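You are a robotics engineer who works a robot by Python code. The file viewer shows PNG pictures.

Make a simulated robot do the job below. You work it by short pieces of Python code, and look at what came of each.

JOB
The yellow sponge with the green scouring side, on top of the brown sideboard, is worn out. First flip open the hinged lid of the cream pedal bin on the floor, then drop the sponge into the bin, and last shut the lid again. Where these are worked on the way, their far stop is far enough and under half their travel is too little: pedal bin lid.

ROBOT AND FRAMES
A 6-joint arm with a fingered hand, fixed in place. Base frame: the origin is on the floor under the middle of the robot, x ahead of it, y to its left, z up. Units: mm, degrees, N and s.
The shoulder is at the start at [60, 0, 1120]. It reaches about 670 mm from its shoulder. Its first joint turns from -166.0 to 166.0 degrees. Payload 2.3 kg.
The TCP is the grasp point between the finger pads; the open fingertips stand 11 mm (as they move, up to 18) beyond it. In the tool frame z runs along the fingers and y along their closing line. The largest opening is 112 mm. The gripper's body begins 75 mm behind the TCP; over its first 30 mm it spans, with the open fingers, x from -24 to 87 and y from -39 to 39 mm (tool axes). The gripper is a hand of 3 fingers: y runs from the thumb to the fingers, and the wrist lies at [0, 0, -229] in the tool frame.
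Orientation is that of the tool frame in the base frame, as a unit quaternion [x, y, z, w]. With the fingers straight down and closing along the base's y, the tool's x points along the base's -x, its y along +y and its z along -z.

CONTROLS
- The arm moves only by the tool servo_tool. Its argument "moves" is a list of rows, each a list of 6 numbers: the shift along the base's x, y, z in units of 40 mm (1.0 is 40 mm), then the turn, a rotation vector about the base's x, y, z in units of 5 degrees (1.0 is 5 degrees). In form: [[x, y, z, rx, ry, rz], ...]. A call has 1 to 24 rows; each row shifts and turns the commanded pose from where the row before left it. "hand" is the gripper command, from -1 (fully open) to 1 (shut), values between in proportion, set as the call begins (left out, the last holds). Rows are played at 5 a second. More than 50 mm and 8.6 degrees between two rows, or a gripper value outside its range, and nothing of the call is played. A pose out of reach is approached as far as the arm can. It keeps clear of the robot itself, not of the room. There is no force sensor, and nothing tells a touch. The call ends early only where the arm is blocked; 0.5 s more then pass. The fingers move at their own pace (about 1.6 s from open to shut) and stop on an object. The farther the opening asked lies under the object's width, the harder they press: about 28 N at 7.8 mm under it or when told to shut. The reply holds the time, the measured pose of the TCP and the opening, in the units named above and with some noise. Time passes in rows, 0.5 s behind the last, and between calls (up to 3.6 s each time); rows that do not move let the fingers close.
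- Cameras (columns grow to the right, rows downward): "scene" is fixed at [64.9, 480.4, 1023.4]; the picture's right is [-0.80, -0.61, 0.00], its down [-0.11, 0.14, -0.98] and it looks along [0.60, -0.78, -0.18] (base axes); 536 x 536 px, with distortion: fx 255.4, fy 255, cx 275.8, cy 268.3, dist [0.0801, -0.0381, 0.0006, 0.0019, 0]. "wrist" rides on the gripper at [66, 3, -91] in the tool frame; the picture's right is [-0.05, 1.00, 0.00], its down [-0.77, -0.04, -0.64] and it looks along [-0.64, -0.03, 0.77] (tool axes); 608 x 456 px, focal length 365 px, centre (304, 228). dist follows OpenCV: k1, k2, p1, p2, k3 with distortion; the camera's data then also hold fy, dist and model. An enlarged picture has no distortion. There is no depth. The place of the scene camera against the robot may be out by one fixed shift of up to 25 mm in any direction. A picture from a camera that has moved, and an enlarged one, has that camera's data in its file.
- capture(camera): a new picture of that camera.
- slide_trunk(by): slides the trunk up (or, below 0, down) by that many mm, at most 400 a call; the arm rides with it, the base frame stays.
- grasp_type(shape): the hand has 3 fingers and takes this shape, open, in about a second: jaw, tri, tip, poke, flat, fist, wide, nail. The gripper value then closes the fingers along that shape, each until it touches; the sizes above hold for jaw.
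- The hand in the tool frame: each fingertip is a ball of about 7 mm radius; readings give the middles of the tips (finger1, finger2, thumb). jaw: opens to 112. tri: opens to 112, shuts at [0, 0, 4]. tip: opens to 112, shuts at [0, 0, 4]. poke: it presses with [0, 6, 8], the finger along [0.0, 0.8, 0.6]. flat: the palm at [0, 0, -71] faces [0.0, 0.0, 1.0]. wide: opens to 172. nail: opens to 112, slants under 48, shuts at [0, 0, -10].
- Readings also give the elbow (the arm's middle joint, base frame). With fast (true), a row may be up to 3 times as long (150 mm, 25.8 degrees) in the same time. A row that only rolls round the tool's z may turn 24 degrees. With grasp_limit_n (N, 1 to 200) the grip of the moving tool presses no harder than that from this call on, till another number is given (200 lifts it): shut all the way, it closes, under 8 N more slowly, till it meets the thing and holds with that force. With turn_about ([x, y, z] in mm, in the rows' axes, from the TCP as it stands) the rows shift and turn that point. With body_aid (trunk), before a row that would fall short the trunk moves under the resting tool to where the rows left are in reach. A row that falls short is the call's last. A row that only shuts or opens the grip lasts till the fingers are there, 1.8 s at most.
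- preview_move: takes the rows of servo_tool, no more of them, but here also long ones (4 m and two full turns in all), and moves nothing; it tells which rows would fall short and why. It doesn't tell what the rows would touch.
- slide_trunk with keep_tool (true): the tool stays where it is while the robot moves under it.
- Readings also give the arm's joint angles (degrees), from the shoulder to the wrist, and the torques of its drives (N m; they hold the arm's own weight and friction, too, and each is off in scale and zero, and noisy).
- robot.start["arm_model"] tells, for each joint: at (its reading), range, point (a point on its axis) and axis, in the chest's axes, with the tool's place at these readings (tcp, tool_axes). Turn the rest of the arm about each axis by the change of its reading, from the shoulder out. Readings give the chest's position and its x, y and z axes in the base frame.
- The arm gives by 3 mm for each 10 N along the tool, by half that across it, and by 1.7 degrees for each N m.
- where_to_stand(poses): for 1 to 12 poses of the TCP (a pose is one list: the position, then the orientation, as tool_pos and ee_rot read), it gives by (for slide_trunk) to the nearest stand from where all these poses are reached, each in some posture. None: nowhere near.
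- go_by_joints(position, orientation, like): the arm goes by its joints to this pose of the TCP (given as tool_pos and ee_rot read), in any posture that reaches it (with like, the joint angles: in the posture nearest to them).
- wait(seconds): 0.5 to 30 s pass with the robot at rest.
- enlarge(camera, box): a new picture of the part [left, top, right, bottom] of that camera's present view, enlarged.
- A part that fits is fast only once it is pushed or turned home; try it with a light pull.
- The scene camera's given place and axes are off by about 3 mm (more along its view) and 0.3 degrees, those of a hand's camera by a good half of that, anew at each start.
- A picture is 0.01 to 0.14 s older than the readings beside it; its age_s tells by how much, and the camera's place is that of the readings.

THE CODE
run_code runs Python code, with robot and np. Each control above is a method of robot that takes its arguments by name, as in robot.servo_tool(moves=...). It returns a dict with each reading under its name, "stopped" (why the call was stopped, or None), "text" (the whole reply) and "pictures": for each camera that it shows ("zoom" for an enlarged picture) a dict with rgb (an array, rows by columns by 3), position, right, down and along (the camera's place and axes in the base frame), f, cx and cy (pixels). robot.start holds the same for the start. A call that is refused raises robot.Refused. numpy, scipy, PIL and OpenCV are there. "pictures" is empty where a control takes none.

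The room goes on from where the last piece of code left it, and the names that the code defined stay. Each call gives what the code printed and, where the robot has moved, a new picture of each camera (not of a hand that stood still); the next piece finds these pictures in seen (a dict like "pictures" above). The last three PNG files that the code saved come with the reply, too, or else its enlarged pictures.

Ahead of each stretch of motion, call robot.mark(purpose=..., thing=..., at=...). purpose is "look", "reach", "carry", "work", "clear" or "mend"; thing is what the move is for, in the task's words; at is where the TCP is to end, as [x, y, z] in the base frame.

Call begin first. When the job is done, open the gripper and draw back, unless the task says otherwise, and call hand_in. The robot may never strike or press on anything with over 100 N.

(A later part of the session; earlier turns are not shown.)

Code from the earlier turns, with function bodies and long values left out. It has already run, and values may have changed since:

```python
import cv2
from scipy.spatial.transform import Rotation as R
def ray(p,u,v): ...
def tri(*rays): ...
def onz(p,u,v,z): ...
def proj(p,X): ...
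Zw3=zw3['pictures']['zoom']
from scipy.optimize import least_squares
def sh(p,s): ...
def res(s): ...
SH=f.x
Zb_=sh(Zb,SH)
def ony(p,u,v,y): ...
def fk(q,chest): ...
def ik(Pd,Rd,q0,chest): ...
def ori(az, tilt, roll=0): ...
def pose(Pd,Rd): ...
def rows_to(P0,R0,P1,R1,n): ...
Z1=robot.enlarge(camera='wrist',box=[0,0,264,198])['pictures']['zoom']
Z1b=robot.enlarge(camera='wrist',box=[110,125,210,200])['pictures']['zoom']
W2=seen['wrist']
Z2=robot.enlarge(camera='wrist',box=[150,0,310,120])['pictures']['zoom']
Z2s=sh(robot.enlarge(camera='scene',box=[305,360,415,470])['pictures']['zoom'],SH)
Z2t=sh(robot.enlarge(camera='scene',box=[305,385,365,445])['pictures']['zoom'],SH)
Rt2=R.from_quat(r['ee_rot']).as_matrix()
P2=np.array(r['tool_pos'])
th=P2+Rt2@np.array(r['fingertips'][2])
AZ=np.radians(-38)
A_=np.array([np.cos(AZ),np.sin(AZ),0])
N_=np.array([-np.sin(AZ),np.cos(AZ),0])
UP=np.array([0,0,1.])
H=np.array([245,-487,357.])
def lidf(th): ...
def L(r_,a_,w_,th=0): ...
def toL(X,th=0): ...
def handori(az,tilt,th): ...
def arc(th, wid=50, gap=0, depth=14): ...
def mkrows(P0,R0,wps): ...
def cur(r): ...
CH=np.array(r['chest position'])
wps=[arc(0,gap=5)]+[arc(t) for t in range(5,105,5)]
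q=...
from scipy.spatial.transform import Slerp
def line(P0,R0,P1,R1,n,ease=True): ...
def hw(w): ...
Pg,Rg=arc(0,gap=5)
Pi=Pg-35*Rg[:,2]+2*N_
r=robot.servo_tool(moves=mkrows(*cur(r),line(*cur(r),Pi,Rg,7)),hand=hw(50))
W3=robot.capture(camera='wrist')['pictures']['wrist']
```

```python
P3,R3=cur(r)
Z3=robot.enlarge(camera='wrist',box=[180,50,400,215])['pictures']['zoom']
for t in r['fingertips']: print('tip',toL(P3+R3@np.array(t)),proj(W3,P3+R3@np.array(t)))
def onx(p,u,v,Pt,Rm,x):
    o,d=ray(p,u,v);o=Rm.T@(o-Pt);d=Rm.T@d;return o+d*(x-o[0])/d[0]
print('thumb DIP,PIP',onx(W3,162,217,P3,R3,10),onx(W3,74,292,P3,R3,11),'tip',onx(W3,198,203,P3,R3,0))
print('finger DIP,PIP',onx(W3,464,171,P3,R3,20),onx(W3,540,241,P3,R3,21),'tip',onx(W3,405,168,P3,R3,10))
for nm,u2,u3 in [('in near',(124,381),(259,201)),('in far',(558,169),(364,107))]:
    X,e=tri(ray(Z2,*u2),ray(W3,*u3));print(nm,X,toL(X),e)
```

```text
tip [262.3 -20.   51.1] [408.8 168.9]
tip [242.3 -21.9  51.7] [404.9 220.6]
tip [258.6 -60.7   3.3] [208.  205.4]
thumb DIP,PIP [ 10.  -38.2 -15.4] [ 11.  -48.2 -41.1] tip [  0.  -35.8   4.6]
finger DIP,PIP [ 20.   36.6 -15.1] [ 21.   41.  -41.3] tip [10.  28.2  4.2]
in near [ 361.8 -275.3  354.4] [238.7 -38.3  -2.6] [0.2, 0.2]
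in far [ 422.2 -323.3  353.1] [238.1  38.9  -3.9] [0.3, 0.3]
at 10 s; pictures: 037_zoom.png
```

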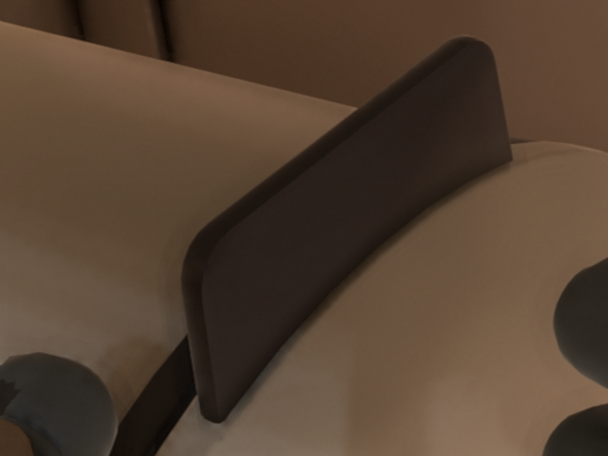

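```python
print([toL(onz(Z3,u,v,354)) for u,v in [(222,420),(202,290),(225,243),(460,55),(493,55),(512,160),(340,288)]])
TH=np.array([0,-32,4.])
def arc2(th,tip=None):
    az=np.interp(th,[0,40,100],[-48,-52,-52]);tl=np.interp(th,[0,30,100],[50,52,70])
    Rd=handori(az,tl,th)
    if tip is None: tip=(np.interp(th,[0,10,40],[254,253,249]),np.interp(th,[0,90],[-27,-22]),np.interp(th,[0,90],[-22,-15]))
    return L(*tip,th)-Rd@TH,Rd
wps=[arc2(0,(257.5,-56,-8)),arc2(0,(256,-48,-18)),arc2(0,(255,-37,-25)),arc2(0,(254,-27,-27))]
rows=mkrows(P3,R3,wps)
robot.mark(purpose='reach',thing='pedal bin lid',at=list(map(float,wps[-1][0])))
r=robot.servo_tool(moves=rows);print(r['text'])
P4,R4=cur(r);print([toL(P4+R4@np.array(t)) for t in r['fingertips']])
```

```text
[array([237.4, -37.4,  -3. ]), array([258. , -33.7,  -3. ]), array([261.7, -28. ,  -3. ]), array([262.5,  25.6,  -3. ]), array([258.6,  34.3,  -3. ]), array([237.8,  38.4,  -3. ]), array([241.8,  -9.2,  -3. ])]
t: 10.9
tool_pos: [391.5, -281.7, 356.1]
ee_rot: [0.847, 0.326, 0.15, 0.392]
width: 49.8
shape: jaw
fingertips: [[9.9, 30.7, 4.1], [-10.1, 30.8, 4.5], [-0.9, -32.7, 4.4]]
joint angles: [35.2, 84.5, 0.0, 94.6, 28.2, -57.0, 14.7]
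joint torques: [-0.07, -6.84, -0.06, -0.72, -0.14, -0.41, -0.02]
elbow: [249.9, -134.2, 714.4]
joints allow a turn about the tool's z of: [150.0, -180.0]
trunk travel left (down, up): [-75.0, 515.0]
chest position: [0.7, 0.0, 721.7]
chest axes: [[1.0, 0.0, 0.0004], [0.0, 1.0, -0.0004], [-0.0004, 0.0004, 1.0]]
[array([257.8,  13.4,  19.8]), array([238. ,  10.3,  19.7]), array([254.1, -28.7, -28.7])]
at 11 s; pictures: scene, wrist
```

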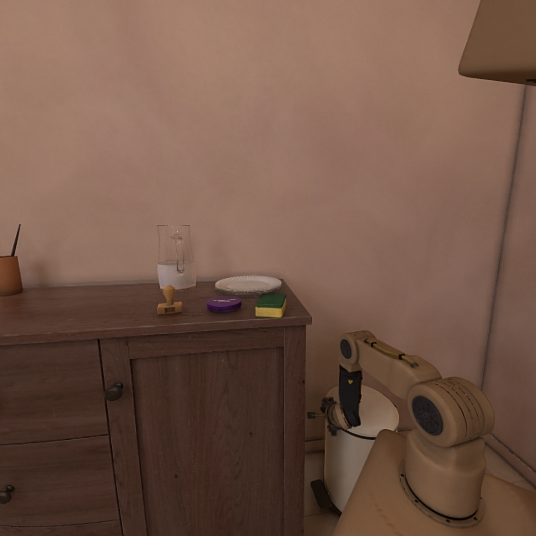

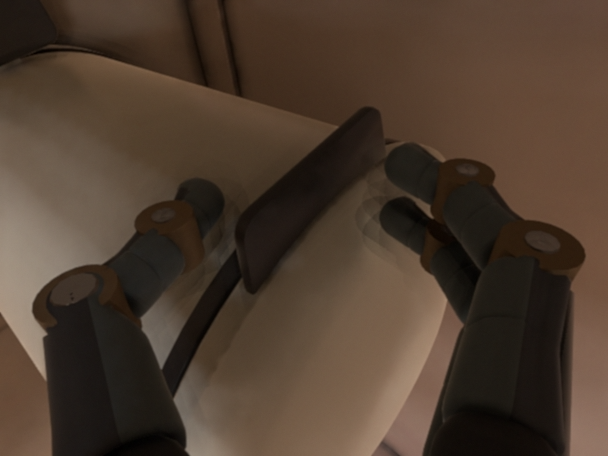

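```python
W4=seen['wrist']
def arc2(th,tip=None):
    az=np.interp(th,[0,40,100],[-48,-52,-52]);tl=np.interp(th,[0,30,100],[50,52,70])
    Rd=handori(az,tl,th)
    if tip is None: tip=(np.interp(th,[0,10,40],[251,249,246]),np.interp(th,[0,90],[-25,-21]),np.interp(th,[0,90],[-22,-15]))
    return L(*tip,th)-Rd@TH,Rd
wps=[arc2(t) for t in (0,2,5,9,14,19,24,29,34,39,44,48)]
rows=mkrows(P4,R4,wps)
pv=robot.preview_move(moves=rows)['text'];print(pv)
if pv.startswith('every'):
    robot.mark(purpose='work',thing='pedal bin lid',at=list(map(float,arc2(90)[0])))
    r=robot.servo_tool(moves=rows);print(r['text'])
    Z5=sh(robot.enlarge(camera='scene',box=[300,340,430,470])['pictures']['zoom'],SH)
```

```text
every row is in reach
fingertips at the last pose, as now bent (base frame): [[323.0, -379.0, 569.0], [307.0, -381.0, 557.0], [338.0, -332.0, 527.0]]
t: 13.9
tool_pos: [322.7, -353.1, 548.6]
ee_rot: [0.876, -0.077, 0.323, 0.349]
width: 49.3
shape: jaw
fingertips: [[9.9, 30.7, 4.1], [-10.1, 30.8, 4.5], [-0.9, -32.7, 4.4]]
joint angles: [54.0, 41.8, 0.0, 125.7, 11.5, -51.5, 61.8]
joint torques: [-0.08, -6.1, -0.1, -1.57, 0.09, -0.34, -0.15]
elbow: [163.0, -140.1, 873.9]
joints allow a turn about the tool's z of: [110.0, -230.0]
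trunk travel left (down, up): [-75.0, 515.0]
chest position: [0.6, -0.1, 721.7]
chest axes: [[1.0, 0.0, 0.0006], [0.0, 1.0, -0.0003], [-0.0006, 0.0003, 1.0]]
at 14 s; pictures: scene, wrist, 042_zoom.png
```

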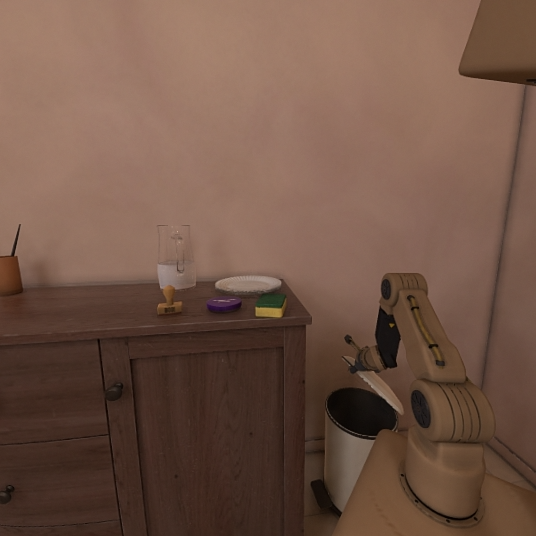

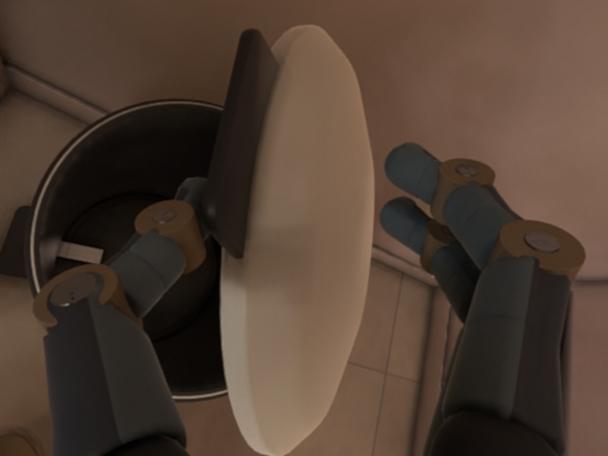

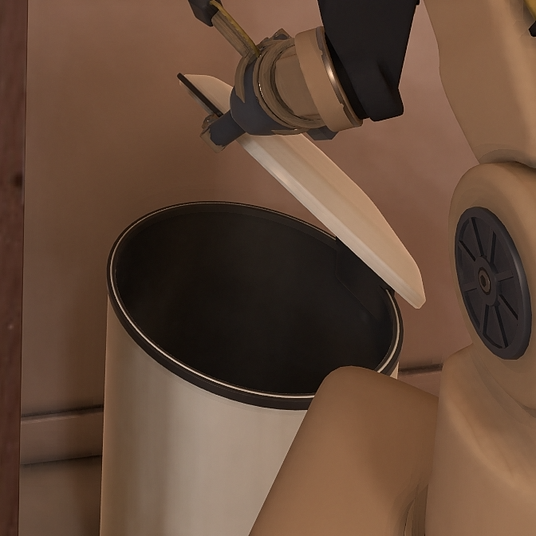

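```python
W5=seen['wrist'];P5,R5=cur(r)
Z5w=robot.enlarge(camera='wrist',box=[100,15,420,275])['pictures']['zoom']
def ona(p,u,v,a):
    o,d=ray(p,u,v);return o+d*(a-(o-H)@A_)/(d@A_)
for nm,uv,a in [('in near',(241,257),-38),('in far',(278,65),38.5)]:
    X=ona(W5,*uv,a);print(nm,X,toL(X,48),toL(X,0))
for c in [(238,-38,-3),(238,38.5,-3),(262,-28,-3),(262,26,-3)]: print(c,proj(W5,L(*c,48)),proj(Z5,L(*c,48)))
print([toL(P5+R5@np.array(t),48) for t in r['fingertips']])
for zz in (340,345,350):
    pts=[onz(W5,u,v,zz) for u,v in [(220,108),(180,101),(140,105),(100,122),(62,156),(38,200),(31,240),(35,280),(180,398),(225,392)]]
    pts+=[onz(Z5,u,v,zz) for u,v in [(110,270),(125,232),(160,211),(210,203),(270,209),(125,320),(170,366),(240,392),(300,397),(400,330)]]
    A=np.array(pts)[:,:2]
    f=least_squares(lambda c:np.linalg.norm(A-c[:2],axis=1)-c[2],[320,-390,120]);print(zz,f.x,f.fun)
```

```text
in near [ 316.  -334.4  534.1] [241.3 -38.   -3.3] [164.  -38.  177.1]
in far [ 375.3 -382.8  528.5] [236.   38.5  -5.9] [162.3  38.5 171.5]
(238, -38, -3) [245.4 259.3] [241.9 130.7]
(238, 38.5, -3) [284.2  61.4] [193.2  82.9]
(262, -28, -3) [224.3 204. ] [218.5 106.5]
(262, 26, -3) [260.7  38.9] [184.7  73.4]
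[array([247.2,  -7. ,  43.4]), array([230.4, -17.8,  43.3]), array([245.9, -23.8, -18.6])]
340 [ 321.3 -403.6  124.3] [-6.3 -3.6 -1.1  0.7  2.5  4.2  4.9  5.4  4.6  3.1 -2.6  0.1  0.9  1.8
  5.5 -2.4 -0.3 -6.  -8.9 -2.7]
345 [ 320.5 -398.9  122.4] [-4.2 -2.2 -0.6  0.4  1.3  2.2  2.5  2.6  2.   1.  -1.9 -0.1  0.1  0.7
  4.6 -0.7  2.1 -3.  -5.8 -1. ]
350 [ 319.6 -394.2  120.5] [-2.2 -0.9 -0.   0.2  0.1  0.3  0.  -0.2 -0.8 -1.1 -1.2 -0.3 -0.7 -0.3
  3.7  1.   4.6 -0.  -2.7  0.7]
at 14 s; pictures: 044_zoom.png
```

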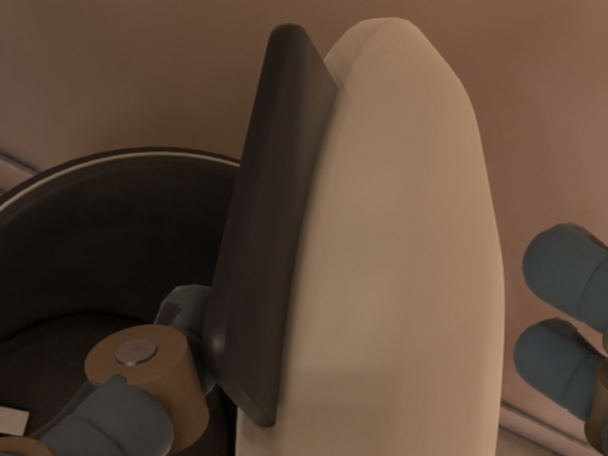

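```python
wps=[arc2(t) for t in (52,57,62,67,72,76,80)]
rows=mkrows(P5,R5,wps)
r=robot.servo_tool(moves=rows);print(r['text'])
Z6=sh(robot.enlarge(camera='scene',box=[300,340,430,470])['pictures']['zoom'],SH)
W6=robot.capture(camera='wrist')['pictures']['wrist'];P6,R6=cur(r)
for c in [(238,-38,-3),(238,38.5,-3),(262,-28,-3),(262,26,-3)]: print(c,proj(W6,L(*c,80)),proj(Z6,L(*c,80)))
```

```text
t: 16.3
tool_pos: [240.4, -448.9, 606.1]
ee_rot: [0.802, -0.265, 0.447, 0.296]
width: 49.8
shape: jaw
fingertips: [[9.9, 30.7, 4.1], [-10.1, 30.8, 4.5], [0.9, -33.3, 2.5]]
joint angles: [79.5, 39.9, 0.0, 113.6, -25.8, -49.2, 105.6]
joint torques: [-0.52, -5.86, -0.15, -2.24, 0.16, -0.33, -0.13]
elbow: [90.3, -166.3, 881.0]
joints allow a turn about the tool's z of: [60.0, -270.0]
trunk travel left (down, up): [-75.0, 515.0]
chest position: [0.3, -0.3, 721.7]
chest axes: [[1.0, 0.0, 0.001], [0.0, 1.0, 0.0], [-0.001, 0.0, 1.0]]
(238, -38, -3) [249.7 257.6] [372.8  44.4]
(238, 38.5, -3) [233.5  76.7] [315.2   4.1]
(262, -28, -3) [236.5 193.3] [362.6  12.7]
(262, 26, -3) [224.8  48. ] [321.7 -14.6]
at 16 s; pictures: scene, wrist, 046_zoom.png
```

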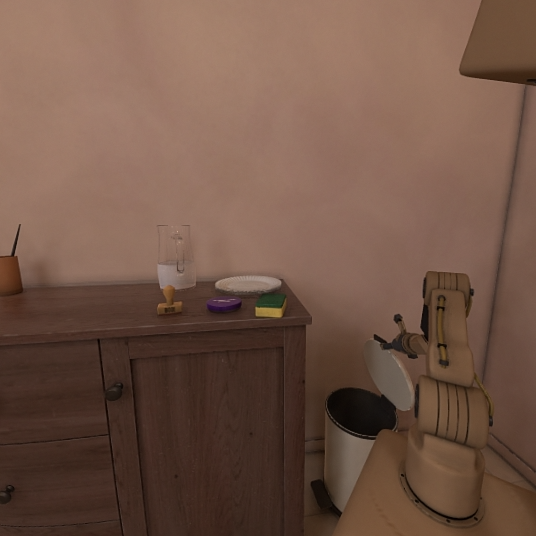

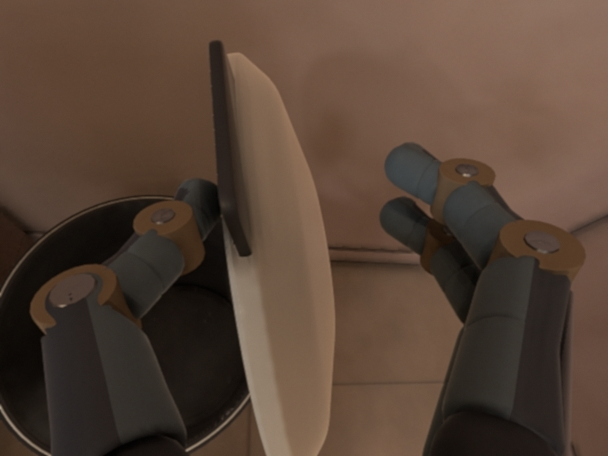

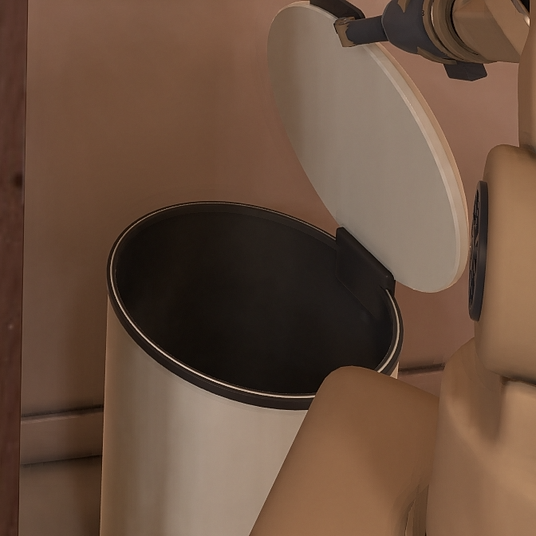

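```python
wps=[arc2(t) for t in (83,86,89,91)]
r=robot.servo_tool(moves=mkrows(P6,R6,wps));print(r['text'])
Z7=sh(robot.enlarge(camera='scene',box=[300,340,430,470])['pictures']['zoom'],SH)
W7=robot.capture(camera='wrist')['pictures']['wrist'];P7,R7=cur(r)
for c in [(238,-38,-3),(238,38.5,-3),(262,-28,-3),(262,26,-3)]: print(c,proj(W7,L(*c,91)),proj(Z7,L(*c,91)))
```

```text
t: 17.5
tool_pos: [208.9, -483.4, 605.9]
ee_rot: [0.76, -0.335, 0.49, 0.263]
width: 49.8
shape: jaw
fingertips: [[9.9, 30.7, 4.1], [-10.1, 30.8, 4.5], [0.2, -32.7, 4.2]]
joint angles: [86.5, 45.5, 0.0, 104.5, -34.3, -52.0, 122.9]
joint torques: [-0.52, -6.44, -0.07, -2.07, 0.29, -0.26, -0.14]
elbow: [72.8, -184.1, 861.6]
joints allow a turn about the tool's z of: [50.0, -290.0]
trunk travel left (down, up): [-75.0, 515.0]
chest position: [0.2, -0.4, 721.7]
chest axes: [[1.0, 0.0, 0.0011], [0.0, 1.0, 0.0001], [-0.0011, -0.0001, 1.0]]
(238, -38, -3) [252.9 248.7] [420.2  33. ]
(238, 38.5, -3) [221.7  85.3] [359.6  -6. ]
(262, -28, -3) [240.  179.2] [414.5   0.7]
(262, 26, -3) [215.8  52.7] [371.4 -25.6]
at 17 s; pictures: scene, wrist, 050_zoom.png
```

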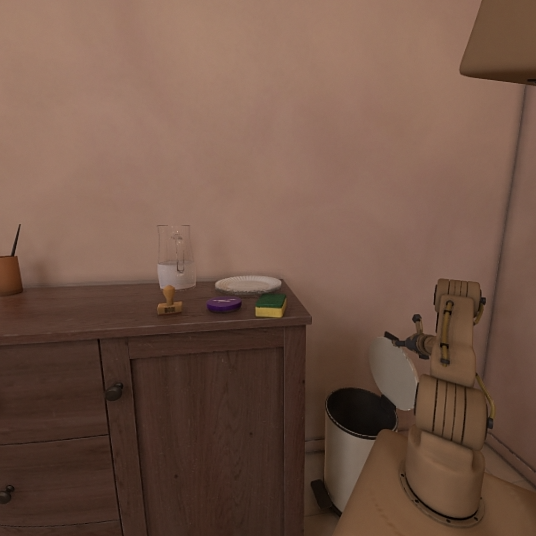

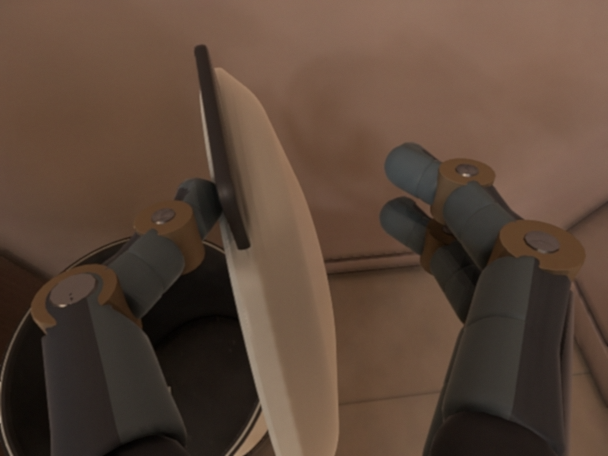

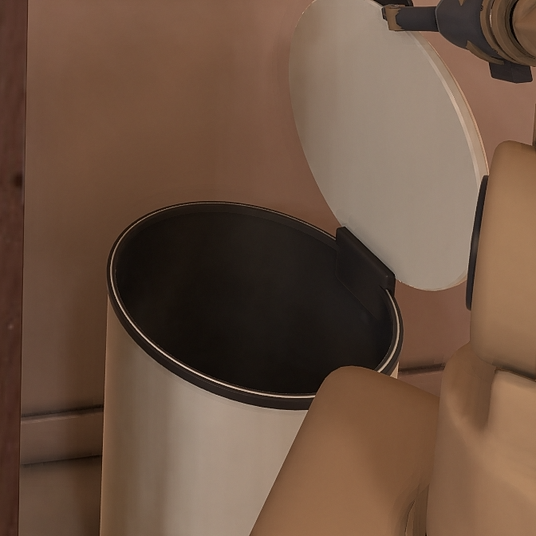

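```python
wps=[arc2(t) for t in (93.5,96,98)]
r=robot.servo_tool(moves=mkrows(P7,R7,wps));print(r['text'])
Z8=sh(robot.enlarge(camera='scene',box=[300,340,430,470])['pictures']['zoom'],SH)
W8=robot.capture(camera='wrist')['pictures']['wrist'];P8,R8=cur(r)
for c in [(238,-38,-3),(238,38.5,-3),(262,-28,-3),(262,26,-3)]: print(c,proj(W8,L(*c,98)),proj(Z8,L(*c,98)))
```

```text
t: 18.5
tool_pos: [187.7, -504.4, 602.1]
ee_rot: [0.728, -0.38, 0.519, 0.239]
width: 49.5
shape: jaw
fingertips: [[9.9, 30.7, 4.1], [-10.1, 30.8, 4.5], [0.2, -32.7, 4.2]]
joint angles: [90.4, 50.6, 0.0, 96.9, -38.8, -54.0, 134.3]
joint torques: [-0.2, -7.02, -0.09, -2.05, 0.33, -0.33, -0.07]
elbow: [58.5, -194.3, 843.7]
joints allow a turn about the tool's z of: [30.0, -300.0]
trunk travel left (down, up): [-75.0, 515.0]
chest position: [0.2, -0.4, 721.7]
chest axes: [[1.0, 0.0, 0.0012], [0.0, 1.0, 0.0001], [-0.0012, -0.0001, 1.0]]
(238, -38, -3) [251.4 247. ] [449.3  30.9]
(238, 38.5, -3) [214.2  94.8] [387.1  -7.6]
(262, -28, -3) [237.4 174.2] [446.5  -1.2]
(262, 26, -3) [208.7  59.9] [402.  -27.2]
at 18 s; pictures: scene, wrist, 054_zoom.png
```

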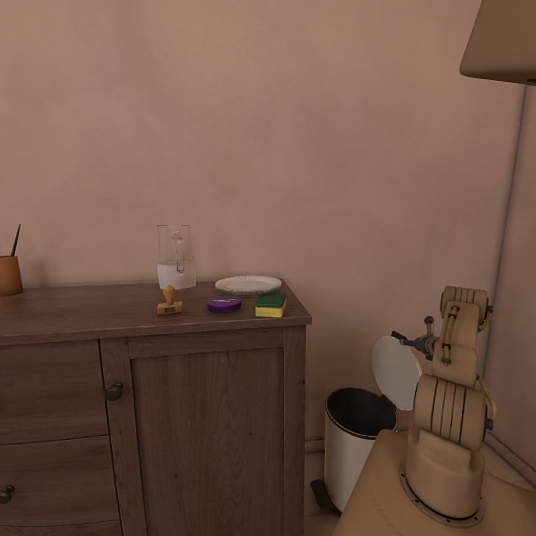

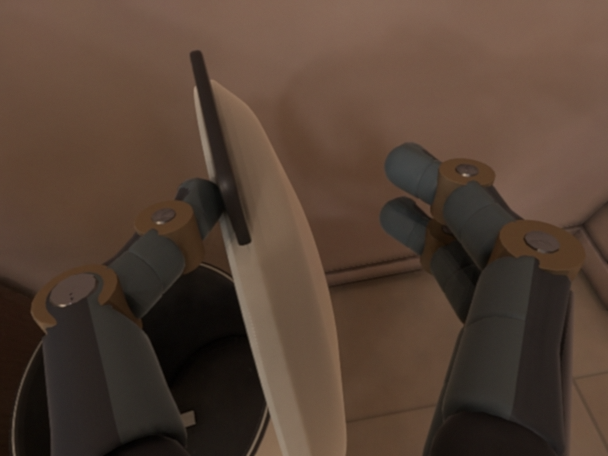

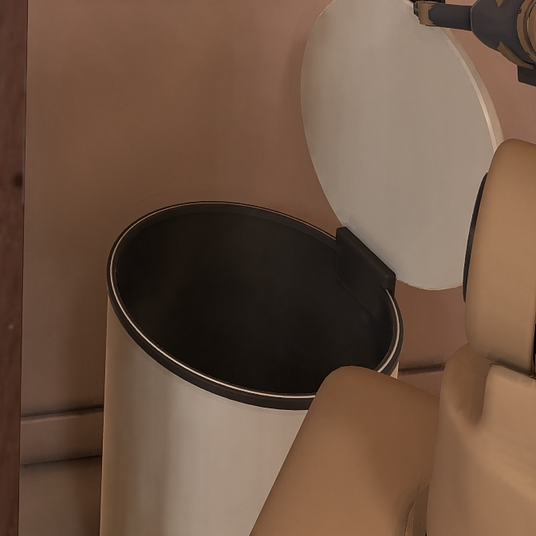

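```python
def gray(p): return cv2.cvtColor(p['rgb'],cv2.COLOR_RGB2GRAY).astype(np.float32)
def shift(a,b,box=(95,190,300,420)):
    l,t,rr,bb=box;A=cv2.GaussianBlur(gray(a),(0,0),1.2)[t:bb,l:rr];B=cv2.GaussianBlur(gray(b),(0,0),1.2)[t:bb,l:rr]
    M=np.eye(2,3,dtype=np.float32)
    _,M=cv2.findTransformECC(A,B,M,cv2.MOTION_TRANSLATION,(3,100,1e-6),None,1)
    return M[:,2]
print([np.round(shift(Z5,b),2).tolist() for b in (Z6,Z7,Z8)])
TIPL=(246,-21,-15)
for t in (101,104,107,110):
    Pd=L(*TIPL,t)-R8@TH
    r=robot.servo_tool(moves=mkrows(*cur(r),line(*cur(r),Pd,R8,2,False)))
    Z9=sh(robot.enlarge(camera='scene',box=[300,340,430,470])['pictures']['zoom'],SH)
    s=shift(Z5,Z9);print(t,r['tool_pos'],r['fingertips'][2],r['joint torques'],np.round(s,2).tolist(),r['stopped'])
    W9=robot.capture(camera='wrist')['pictures']['wrist']
    moved=np.abs(gray(W9)[160:260,205:262]-gray(W8)[160:260,205:262]).mean();print('wrist change',moved)
    if np.abs(s).max()>0.7 or moved>12: break
TH9=t
```

```text
[[0.05999999865889549, 0.029999999329447746], [0.09000000357627869, 0.07000000029802322], [0.07000000029802322, 0.07999999821186066]]
101 [183.2, -514.4, 602.0] [-0.2, -36.6, 4.1] [1.46, -6.97, -0.01, -2.8, 1.25, 0.37, -0.16] [8.130000114440918, 7.199999809265137] None
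wrist change 26.682106
at 19 s; pictures: scene, wrist, 058_zoom.png
```

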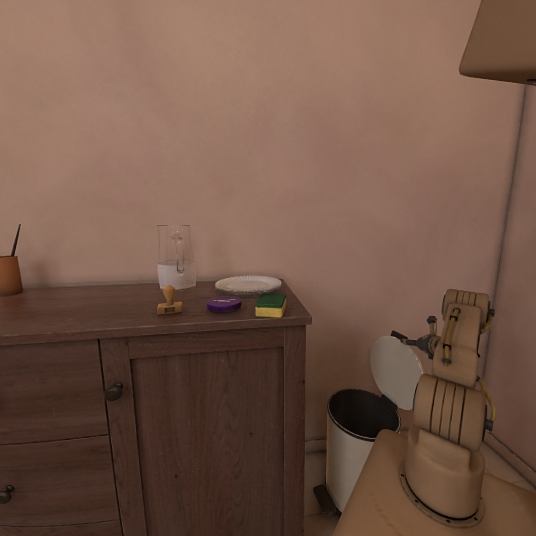

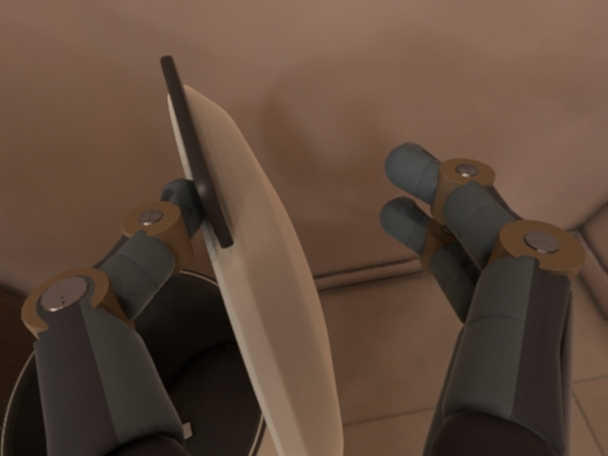

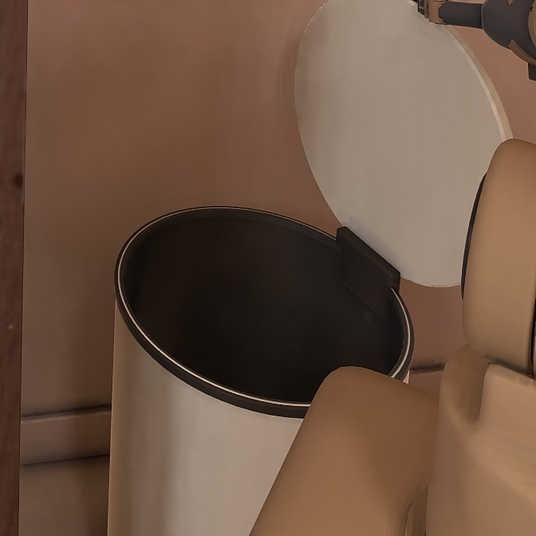

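```python
P9,R9=cur(r)
wps=[(P9+8*N_,R9),(P9+13*N_+6*UP-4*A_,R9),(P9+16*N_+22*UP-10*A_,R9),(P9+20*N_+48*UP-14*A_,R9),(P9+24*N_+70*UP-16*A_,R9)]
robot.mark(purpose='clear',thing='pedal bin lid',at=list(map(float,wps[-1][0])))
r=robot.servo_tool(moves=mkrows(P9,R9,wps),hand=hw(92));print(r['text'])
Z10=sh(robot.enlarge(camera='scene',box=[300,340,430,470])['pictures']['zoom'],SH)
print(shift(Z5,Z10))
Z10b=sh(robot.enlarge(camera='scene',box=[290,370,420,536])['pictures']['zoom'],SH)
W10=robot.capture(camera='wrist')['pictures']['wrist'];P10,R10=cur(r)
```

```text
t: 20.7
tool_pos: [182.6, -485.9, 671.7]
ee_rot: [0.728, -0.38, 0.518, 0.24]
width: 91.8
shape: jaw
fingertips: [[9.7, 52.1, 4.4], [-10.3, 52.5, 4.6], [0.6, -53.9, 3.9]]
joint angles: [91.2, 35.2, 0.0, 103.9, -48.4, -48.9, 143.3]
joint torques: [-0.08, -5.67, -0.05, -2.88, 0.4, -0.32, -0.11]
elbow: [55.2, -159.6, 894.1]
joints allow a turn about the tool's z of: [30.0, -310.0]
trunk travel left (down, up): [-75.0, 515.0]
chest position: [0.1, -0.2, 721.7]
chest axes: [[1.0, 0.0, 0.0012], [0.0, 1.0, -0.0001], [-0.0012, 0.0001, 1.0]]
[8.2 7.4]
at 21 s; pictures: scene, wrist, 062_zoom.png, 063_zoom.png
```

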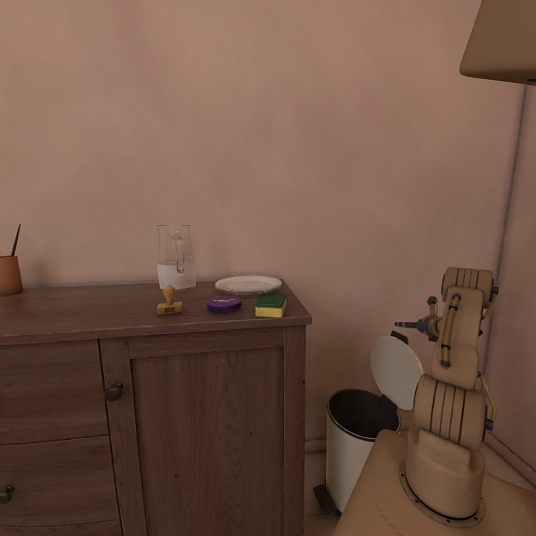

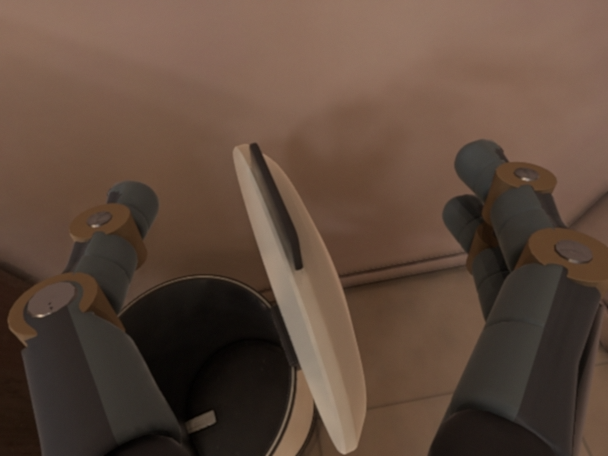

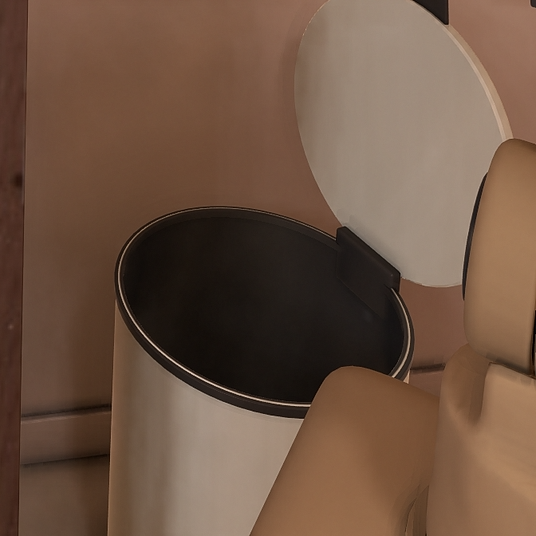

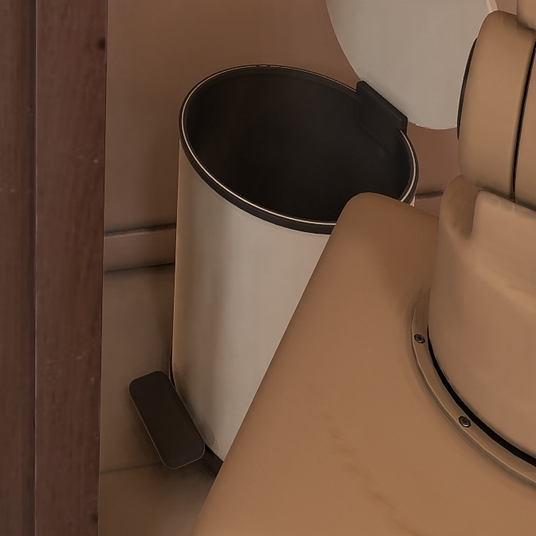

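```python
def rimfit(p,uvs,zz=350,Rr=None):
    A=np.array([onz(p,u,v,zz) for u,v in uvs])[:,:2]
    if Rr is None: f=least_squares(lambda c:np.linalg.norm(A-c[:2],axis=1)-c[2],[320,-390,120])
    else: f=least_squares(lambda c:np.linalg.norm(A-c[:2],axis=1)-Rr,[320,-390])
    return f.x,f.fun
def brightrim(p,c0,zz=350,Rr=120.5,angs=range(0,360,5),span=9):
    g=cv2.GaussianBlur(gray(p),(0,0),0.7);out=[]
    from scipy.ndimage import map_coordinates
    for a in angs:
        d=np.array([np.cos(np.radians(a)),np.sin(np.radians(a)),0]);rs=np.arange(-span,span+.1,.25)
        uv=np.array([proj(p,np.r_[c0,zz]+d*(Rr+x)) for x in rs])
        if uv.min()<2 or uv[:,0].max()>g.shape[1]-3 or uv[:,1].max()>g.shape[0]-3: continue
        v=map_coordinates(g,[uv[:,1],uv[:,0]],order=1);k=10
        rid=np.minimum(v[k:-k]-v[:-2*k],v[k:-k]-v[2*k:]);i=rid.argmax()
        if rid[i]>12: out.append(uv[i+k])
    return out
def rf(p,c0,zz=350):
    uv=brightrim(p,c0,zz);A=np.array([onz(p,u,v,zz) for u,v in uv])[:,:2]
    f=least_squares(lambda c:np.linalg.norm(A-c[:2],axis=1)-c[2],[*c0,120],loss='soft_l1');return f.x,len(uv),np.abs(f.fun).mean()
print('before',rf(Z5,[319,-394]),rf(W5,[319,-394]))
print('after',rf(Z10,[317,-380]),rf(W10,[317,-380]))
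print('pedal before',[onz(Zb_,u,v,48) for u,v in [(123,365),(156,449)]],'after',[onz(Z10b,u,v,48) for u,v in [(130,382),(170,468)]])
print('hinge before',[onz(Z8,u,v,360) for u,v in [(340,227),(394,275)]],'after',[onz(Z10,u,v,360) for u,v in [(341,226),(400,272)]])
Z10w=robot.enlarge(camera='wrist',box=[200,130,400,280])['pictures']['zoom']
print('tab',tri(ray(W9,226,245),ray(W10,300,269)),tri(ray(W9,167,57),ray(W10,255,144)))
# sponge
SP=np.array([429.5,-20.6,0]);
def down(xaz):
    x=np.array([np.cos(np.radians(xaz)),np.sin(np.radians(xaz)),0]);zt=np.array([0,0,-1.]);return np.c_[x,np.cross(zt,x),zt]
Rs=down(-61.3);Ps=SP+[0,0,905]
CHn=np.array(r['chest position'])+[0,0,250]
qs,e=ik(Ps,Rs,[3,40,0,60,-25,85,120],CHn);print(qs,e)
q0=np.array(r['joint angles'])
for s in np.linspace(0,1,9):
    p,Rm,pts=fk(q0+(qs-q0)*s,CHn);print(round(s,2),p,'wrist',pts[5],'cam',p+Rm@[87,0,-91],'wall',round((1000-p[0]+p[1])/1.414))
```

```text
before (array([ 319.8, -396. ,  119.3]), 45, np.float64(0.14580963459404345)) (array([ 320.1, -392.6,  118.4]), 27, np.float64(0.10353036892766874))
after (array([ 312. , -387. ,  120.5]), 16, np.float64(1.2915425127893432)) (array([ 310.1, -391.1,  118.7]), 7, np.float64(0.19912447722577195))
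pedal before [array([ 454.7, -288.1,   48. ]), array([ 381.5, -229.7,   48. ])] after [array([ 438.5, -275.6,   48. ]), array([ 361.4, -221.9,   48. ])]
hinge before [array([ 276.3, -514.9,  360. ]), array([ 219.8, -476.2,  360. ])] after [array([ 276., -517.,  360.]), array([ 216.5, -483.5,  360. ])]
tab (array([ 197.4, -492.5,  593.3]), [0.1, 0.1]) (array([ 254.2, -532.3,  616.5]), [0.1, 0.1])
[  2.9  35.    0.   65.2 -28.9  95.5 119.5] 9.053356119206609e-13
0.0 [ 184.8 -488.4  920.5] wrist [  54.2 -318.8 1001.1] cam [ 148.2 -447.6 1033.9] wall 231
0.12 [ 230.7 -496.9  915.6] wrist [ 116.9 -325.3 1015.2] cam [ 203.1 -462.3 1033.5] wall 193
0.25 [ 279.9 -486.3  910.9] wrist [ 181.4 -317.9 1030.3] cam [ 259.8 -460.6 1032.5] wall 165
0.38 [ 329.5 -455.   905.2] wrist [ 244.3 -296.4 1046.2] cam [ 315.9 -441.7 1029.7] wall 152
0.5 [ 375.8 -402.6  898.7] wrist [ 302.3 -261.2 1062.8] cam [ 368.6 -404.9 1024.4] wall 157
0.62 [ 414.2 -329.4  892.7] wrist [ 352.2 -213.7 1079.9] cam [ 414.5 -350.3 1016.8] wall 181
0.75 [ 439.3 -237.9  889.5] wrist [ 391.4 -155.9 1097.6] cam [ 449.8 -278.8 1008.1] wall 228
0.88 [ 445.9 -132.6  892.5] wrist [ 417.6  -90.5 1115.5] cam [ 470.1 -192.9 1000.3] wall 298
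1.0 [429.5 -20.6 905. ] wrist [ 429.4  -20.7 1133.7] cam [471.3 -96.9 996. ] wall 389
at 21 s; pictures: 066_zoom.png
```

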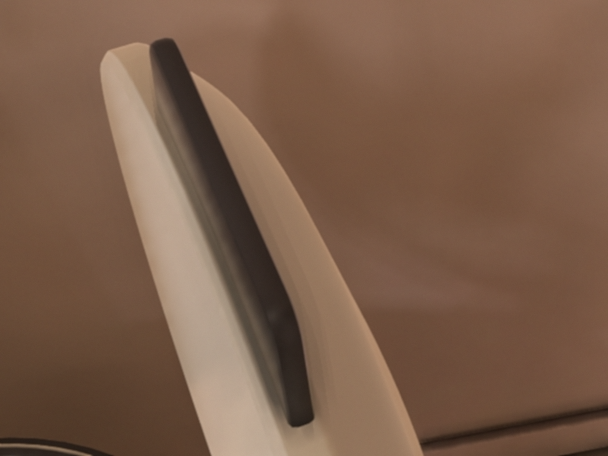

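```python
robot.mark(purpose='reach',thing='yellow sponge with the green scouring side',at=[429.5,-20.6,818])
r=robot.slide_trunk(by=250);print(r['tool_pos'],r['stopped'])
pp=pose(Ps,Rs)
r=robot.go_by_joints(position=pp[:3],orientation=pp[3:],like=list(map(float,qs)));print(r['text'])
W11=robot.capture(camera='wrist')['pictures']['wrist'];P11,R11=cur(r)
Z11=sh(robot.enlarge(camera='scene',box=[215,220,325,330])['pictures']['zoom'],SH)
```

```text
[183.4, -487.1, 920.7] None
t: 27.9
tool_pos: [429.4, -21.1, 904.9]
ee_rot: [0.86, -0.51, 0.002, -0.001]
width: 91.8
shape: jaw
fingertips: [[9.7, 52.1, 4.4], [-10.6, 53.3, 5.4], [0.6, -53.9, 3.9]]
joint angles: [3.4, 35.3, 0.0, 64.2, -29.1, 96.3, 118.7]
joint torques: [-0.29, -6.19, -0.14, -2.76, -0.13, 0.01, -0.1]
elbow: [216.6, -6.9, 1139.3]
trunk travel left (down, up): [-325.0, 265.0]
chest position: [0.2, 1.5, 969.1]
chest axes: [[1.0, 0.0, 0.0003], [0.0, 1.0, -0.001], [-0.0003, 0.001, 1.0]]
at 28 s; pictures: scene, wrist, 070_zoom.png
```

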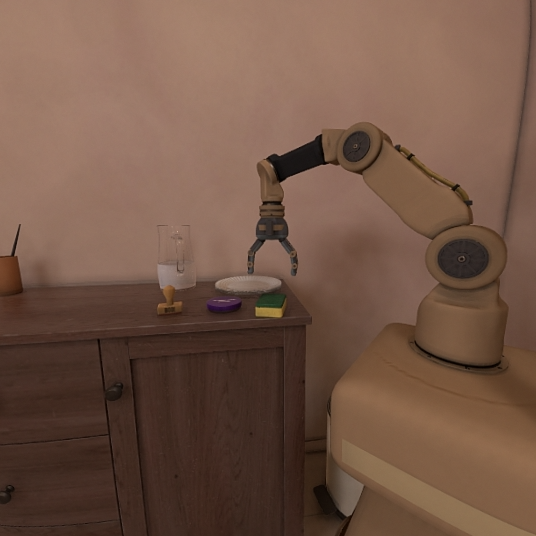

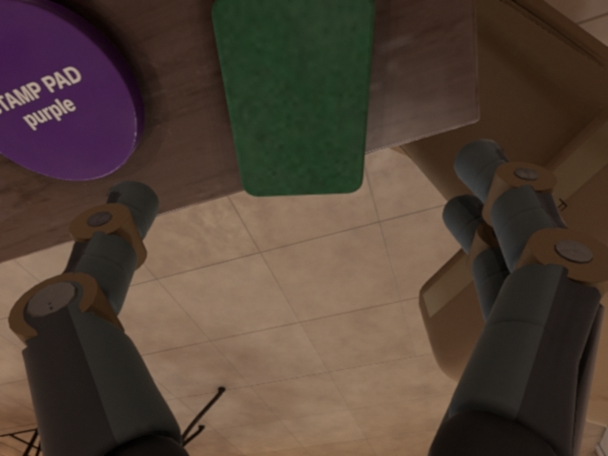

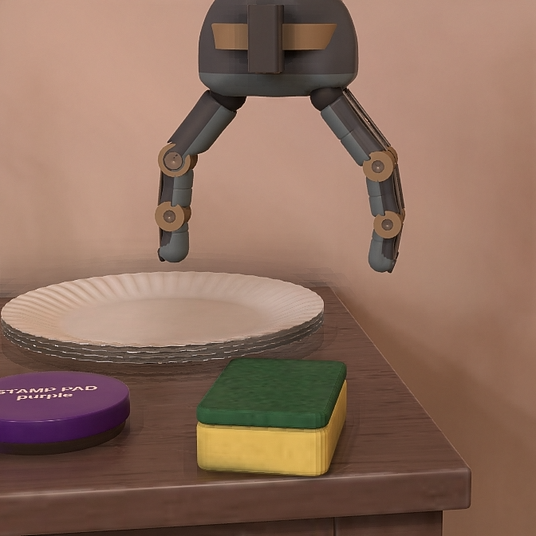

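```python
for uv in [(213,15),(228,100),(242,180),(255,195),(350,193),(363,180),(369,90),(374,15)]:
    X=onz(W11,*uv,834);print(uv,X,R11.T@(X-P11))
print('corner',tri(ray(W11,478,120),ray(Zw3,572,135),ray(Z11,468,473)))
print('pad',R11.T@(onz(W11,137,130,821)-P11))
```

```text
(213, 15) [479.5 -41.5 834. ] [ 41.8 -33.9  71.1]
(228, 100) [463.7 -12.3 834. ] [  8.5 -34.   71. ]
(242, 180) [443.9  24.5 834. ] [-33.2 -34.3  70.9]
(255, 195) [434.4  30.3 834. ] [-42.8 -28.8  70.9]
(350, 193) [389.4   6.9 834. ] [-43.9  22.   70.7]
(363, 180) [387.4  -3.1 834. ] [-36.1  28.5  70.7]
(369, 90) [409.4 -43.6 834. ] [10.  28.6 70.8]
(374, 15) [423.2 -68.9 834. ] [38.8 28.7 70.9]
corner (array([333.4, -48.4, 798.4]), [1.0, 0.8, 0.7])
pad [ -9.1 -86.   84.2]
at 28 s; pictures: none, as the robot has not moved
```

```python
Pg=np.array([430.6,-21.0,820.])
r=robot.servo_tool(moves=mkrows(P11,R11,line(P11,R11,Pg,Rs,5)));print(r['tool_pos'],r['stopped'])
r=robot.servo_tool(moves=[[0]*6],hand=1,grasp_limit_n=10);print(r['text'])
Z12=sh(robot.enlarge(camera='scene',box=[215,240,325,350])['pictures']['zoom'],SH)
```

```text
[431.8, -20.2, 819.2] None
t: 31.2
tool_pos: [431.3, -20.7, 819.6]
ee_rot: [0.86, -0.51, 0.001, 0.001]
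width: 56.9
shape: jaw
fingertips: [[10.0, 32.2, 5.4], [-9.9, 31.6, 5.6], [-0.2, -38.8, 4.3]]
joint angles: [3.4, 40.7, 0.0, 78.2, -19.9, 71.8, 128.0]
joint torques: [-0.39, -6.28, -0.16, -2.55, -0.06, 0.04, -0.09]
elbow: [230.1, -10.6, 1126.0]
joints allow a turn about the tool's z of: [40.0, -300.0]
trunk travel left (down, up): [-325.0, 265.0]
chest position: [0.2, 1.5, 969.1]
chest axes: [[1.0, 0.0, 0.0002], [0.0, 1.0, -0.001], [-0.0002, 0.001, 1.0]]
at 31 s; pictures: scene, wrist, 074_zoom.png
```

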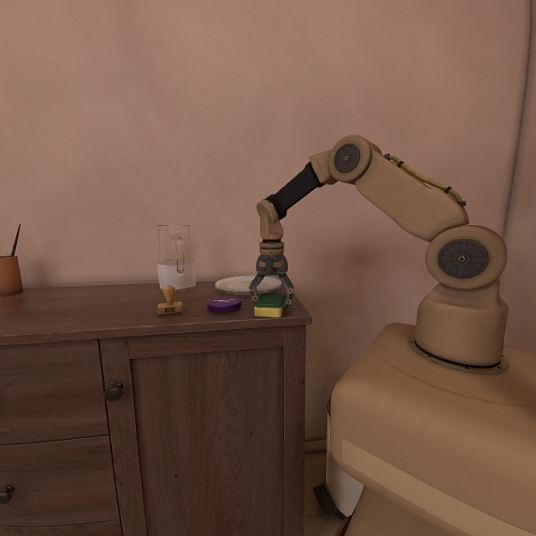

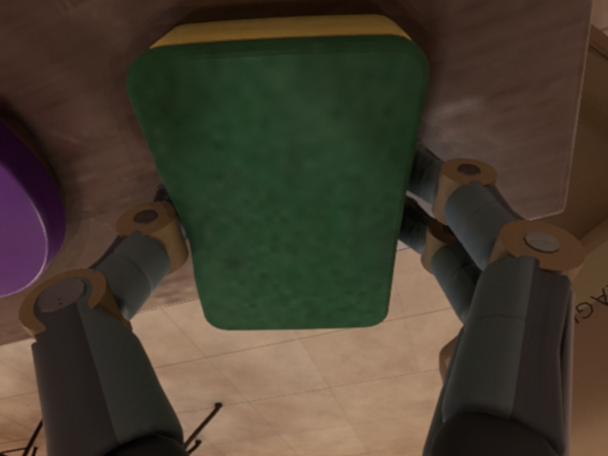

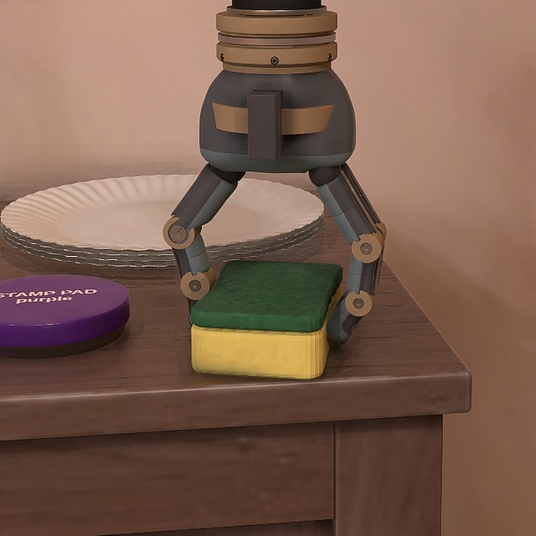

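```python
from scipy.interpolate import CubicSpline,PchipInterpolator
def curve(Ps_,Rs_,n):
    Ps_=np.array(Ps_);d=np.r_[0,np.cumsum(np.linalg.norm(np.diff(Ps_,axis=0),axis=1))];d/=d[-1]
    cs=PchipInterpolator(d,Ps_);sl=Slerp(d,R.from_matrix(Rs_));out=[]
    for i in range(1,n+1):
        s=i/n;s=min(1,0.45*s+0.55*(s*s*(3-2*s)));out.append((cs(s),sl(s).as_matrix()))
    return out
P12,R12=cur(r)
def downt(xaz,t): return ori(xaz,t,0)@R.from_euler('z',90,degrees=True).as_matrix()
Rd_=downt(-57,18);print(Rd_[:,0],Rd_[:,2])
Pdrop=np.array([311,-383,395.])
wps=curve([P12,P12+[0,-3,45],[410,-90,885],[365,-220,865],[325,-340,770],Pdrop+[0,0,250]],[R12,R12,downt(-61,1),downt(-60,6),downt(-58,14),Rd_],17)
q=np.array(r['joint angles']);CH=np.array(r['chest position'])
for Pd,Rd in wps:
    q,e=ik(Pd,Rd,q,CH);print(Pd,q,round(e,1),'edge',round((285-Pd[0]-Pd[1])/1.414),'cam',Pd+Rd@[87,0,-91])
rows=mkrows(P12,R12,wps)
pv=robot.preview_move(moves=rows)['text'];print(pv,np.abs(np.array(rows)).max(0))
```

```text
[ 0.5 -0.8  0.3] [ 0.2 -0.3 -1. ]
[431.3 -21.2 841.1] [  3.2  38.5   0.   75.8 -22.1  77.5 126.4] 0.0 edge -88 cam [473.  -97.3 932.3]
[431.3 -23.2 862.1] [  3.5  37.    0.   72.6 -24.2  83.3 123.9] 0.0 edge -87 cam [473.  -99.3 953.4]
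[427.7 -36.3 874.5] [  5.4  35.4   0.   72.  -25.4  85.8 121. ] 0.0 edge -75 cam [ 469.3 -112.   966.1]
[416.2 -71.4 883.5] [ 11.   32.9   0.   74.  -25.8  86.2 115.2] 0.0 edge -42 cam [ 457.7 -146.4  975.7]
[ 404.4 -106.6  884.6] [ 16.5  31.3   0.   76.4 -25.6  84.3 110.4] 0.0 edge -9 cam [ 445.5 -180.3  978. ]
[ 391.9 -142.9  881. ] [ 22.2  30.4   0.   78.9 -25.1  80.8 106.1] 0.0 edge 25 cam [ 432.2 -214.4  976.5]
[ 378.6 -180.7  874.5] [ 28.2  30.7   0.   80.4 -24.3  76.9 101.5] 0.0 edge 62 cam [ 418.1 -250.   971.9]
[ 365.9 -217.2  865.8] [ 33.9  32.    0.   80.6 -23.3  73.   97.1] 0.0 edge 96 cam [ 404.5 -284.1  965.2]
[ 354.  -252.5  851.4] [ 39.2  34.2   0.   81.1 -21.6  67.1  93.6] 0.0 edge 130 cam [ 391.3 -316.   953.5]
[ 342.5 -287.2  828. ] [ 44.2  38.1   0.   81.1 -19.3  59.7  90.7] 0.0 edge 162 cam [ 378.4 -347.2  932.7]
[ 332.5 -317.1  800. ] [ 48.3  43.1   0.   80.5 -16.7  52.   88.4] 0.0 edge 191 cam [ 367.1 -373.6  907.1]
[ 325.4 -338.9  771.8] [ 51.2  48.    0.   79.8 -14.3  44.6  87.1] 0.0 edge 211 cam [ 358.5 -392.   881. ]
[ 320.4 -354.1  743.9] [ 53.2  53.3   0.   77.8 -12.2  39.3  86.1] 0.0 edge 225 cam [ 352.6 -405.3  854.3]
[ 316.4 -366.2  715.2] [ 54.7  59.    0.   75.2 -10.4  34.6  85.1] 0.0 edge 237 cam [ 347.9 -415.7  826.6]
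[ 313.6 -374.9  687.9] [55.8 64.6  0.  72.1 -8.8 30.7 84.5] 0.0 edge 245 cam [ 344.4 -422.8  800.1]
[ 311.9 -380.2  663.9] [56.5 69.6  0.  69.  -7.5 27.7 84. ] 0.0 edge 250 cam [ 342.1 -427.   776.8]
[ 311. -383.  645.] [56.9 73.6  0.  66.3 -6.6 25.5 83.8] 0.0 edge 252 cam [ 340.7 -428.8  758.4]
every row is in reach
fingertips at the last pose, as now bent (base frame): [[290.0, -410.0, 644.0], [279.0, -394.0, 638.0], [344.0, -363.0, 641.0]] [0.3 0.9 0.7 0.4 0.2 0.1]
at 31 s; pictures: scene, wrist
```

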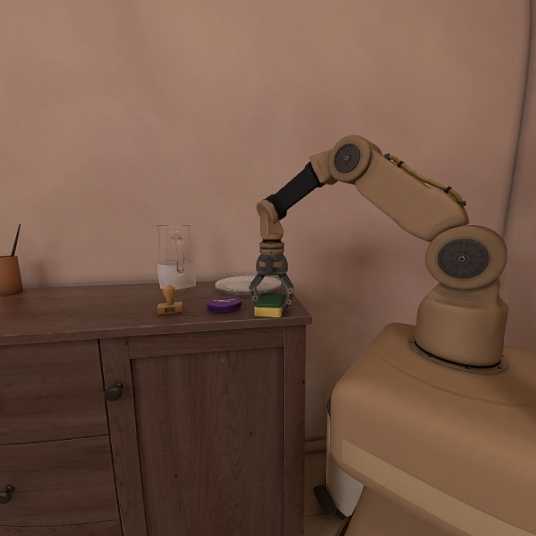

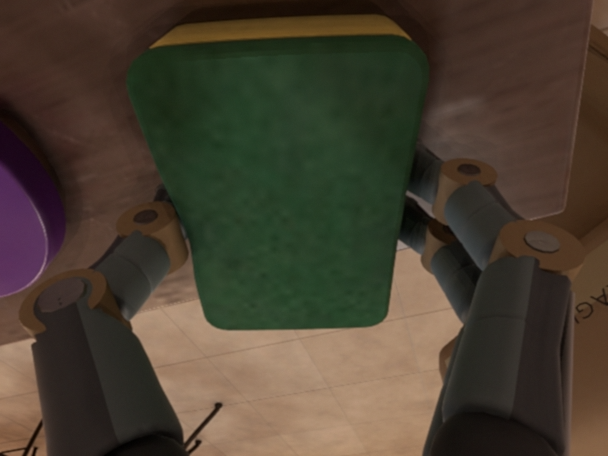

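```python
robot.mark(purpose='carry',thing='yellow sponge with the green scouring side',at=list(map(float,Pdrop)))
r=robot.servo_tool(moves=rows);print(r['text'])
W13=robot.capture(camera='wrist')['pictures']['wrist'];P13,R13=cur(r)
print(rf(W13,[311,-385]),proj(W13,[311,-385,350]))
```

```text
t: 35.9
tool_pos: [310.0, -382.7, 644.6]
ee_rot: [0.868, -0.472, 0.135, 0.073]
width: 27.0
shape: jaw
fingertips: [[9.3, 3.7, 3.6], [-10.3, 5.2, 4.6], [0.1, -37.0, 3.0]]
joint angles: [56.8, 74.1, 0.0, 65.3, -7.0, 26.6, 83.7]
joint torques: [-0.54, -7.72, -0.07, -2.02, -0.12, -0.2, -0.06]
elbow: [184.4, -191.8, 1003.8]
joints allow a turn about the tool's z of: [90.0, -250.0]
trunk travel left (down, up): [-325.0, 265.0]
chest position: [-0.2, 0.0, 970.4]
chest axes: [[1.0, 0.0, 0.0005], [0.0, 1.0, 0.0001], [-0.0005, -0.0001, 1.0]]
(array([ 311.6, -392. ,  118. ]), 11, np.float64(0.12918116458180862)) [307.2 116.4]
at 36 s; pictures: scene, wrist
```

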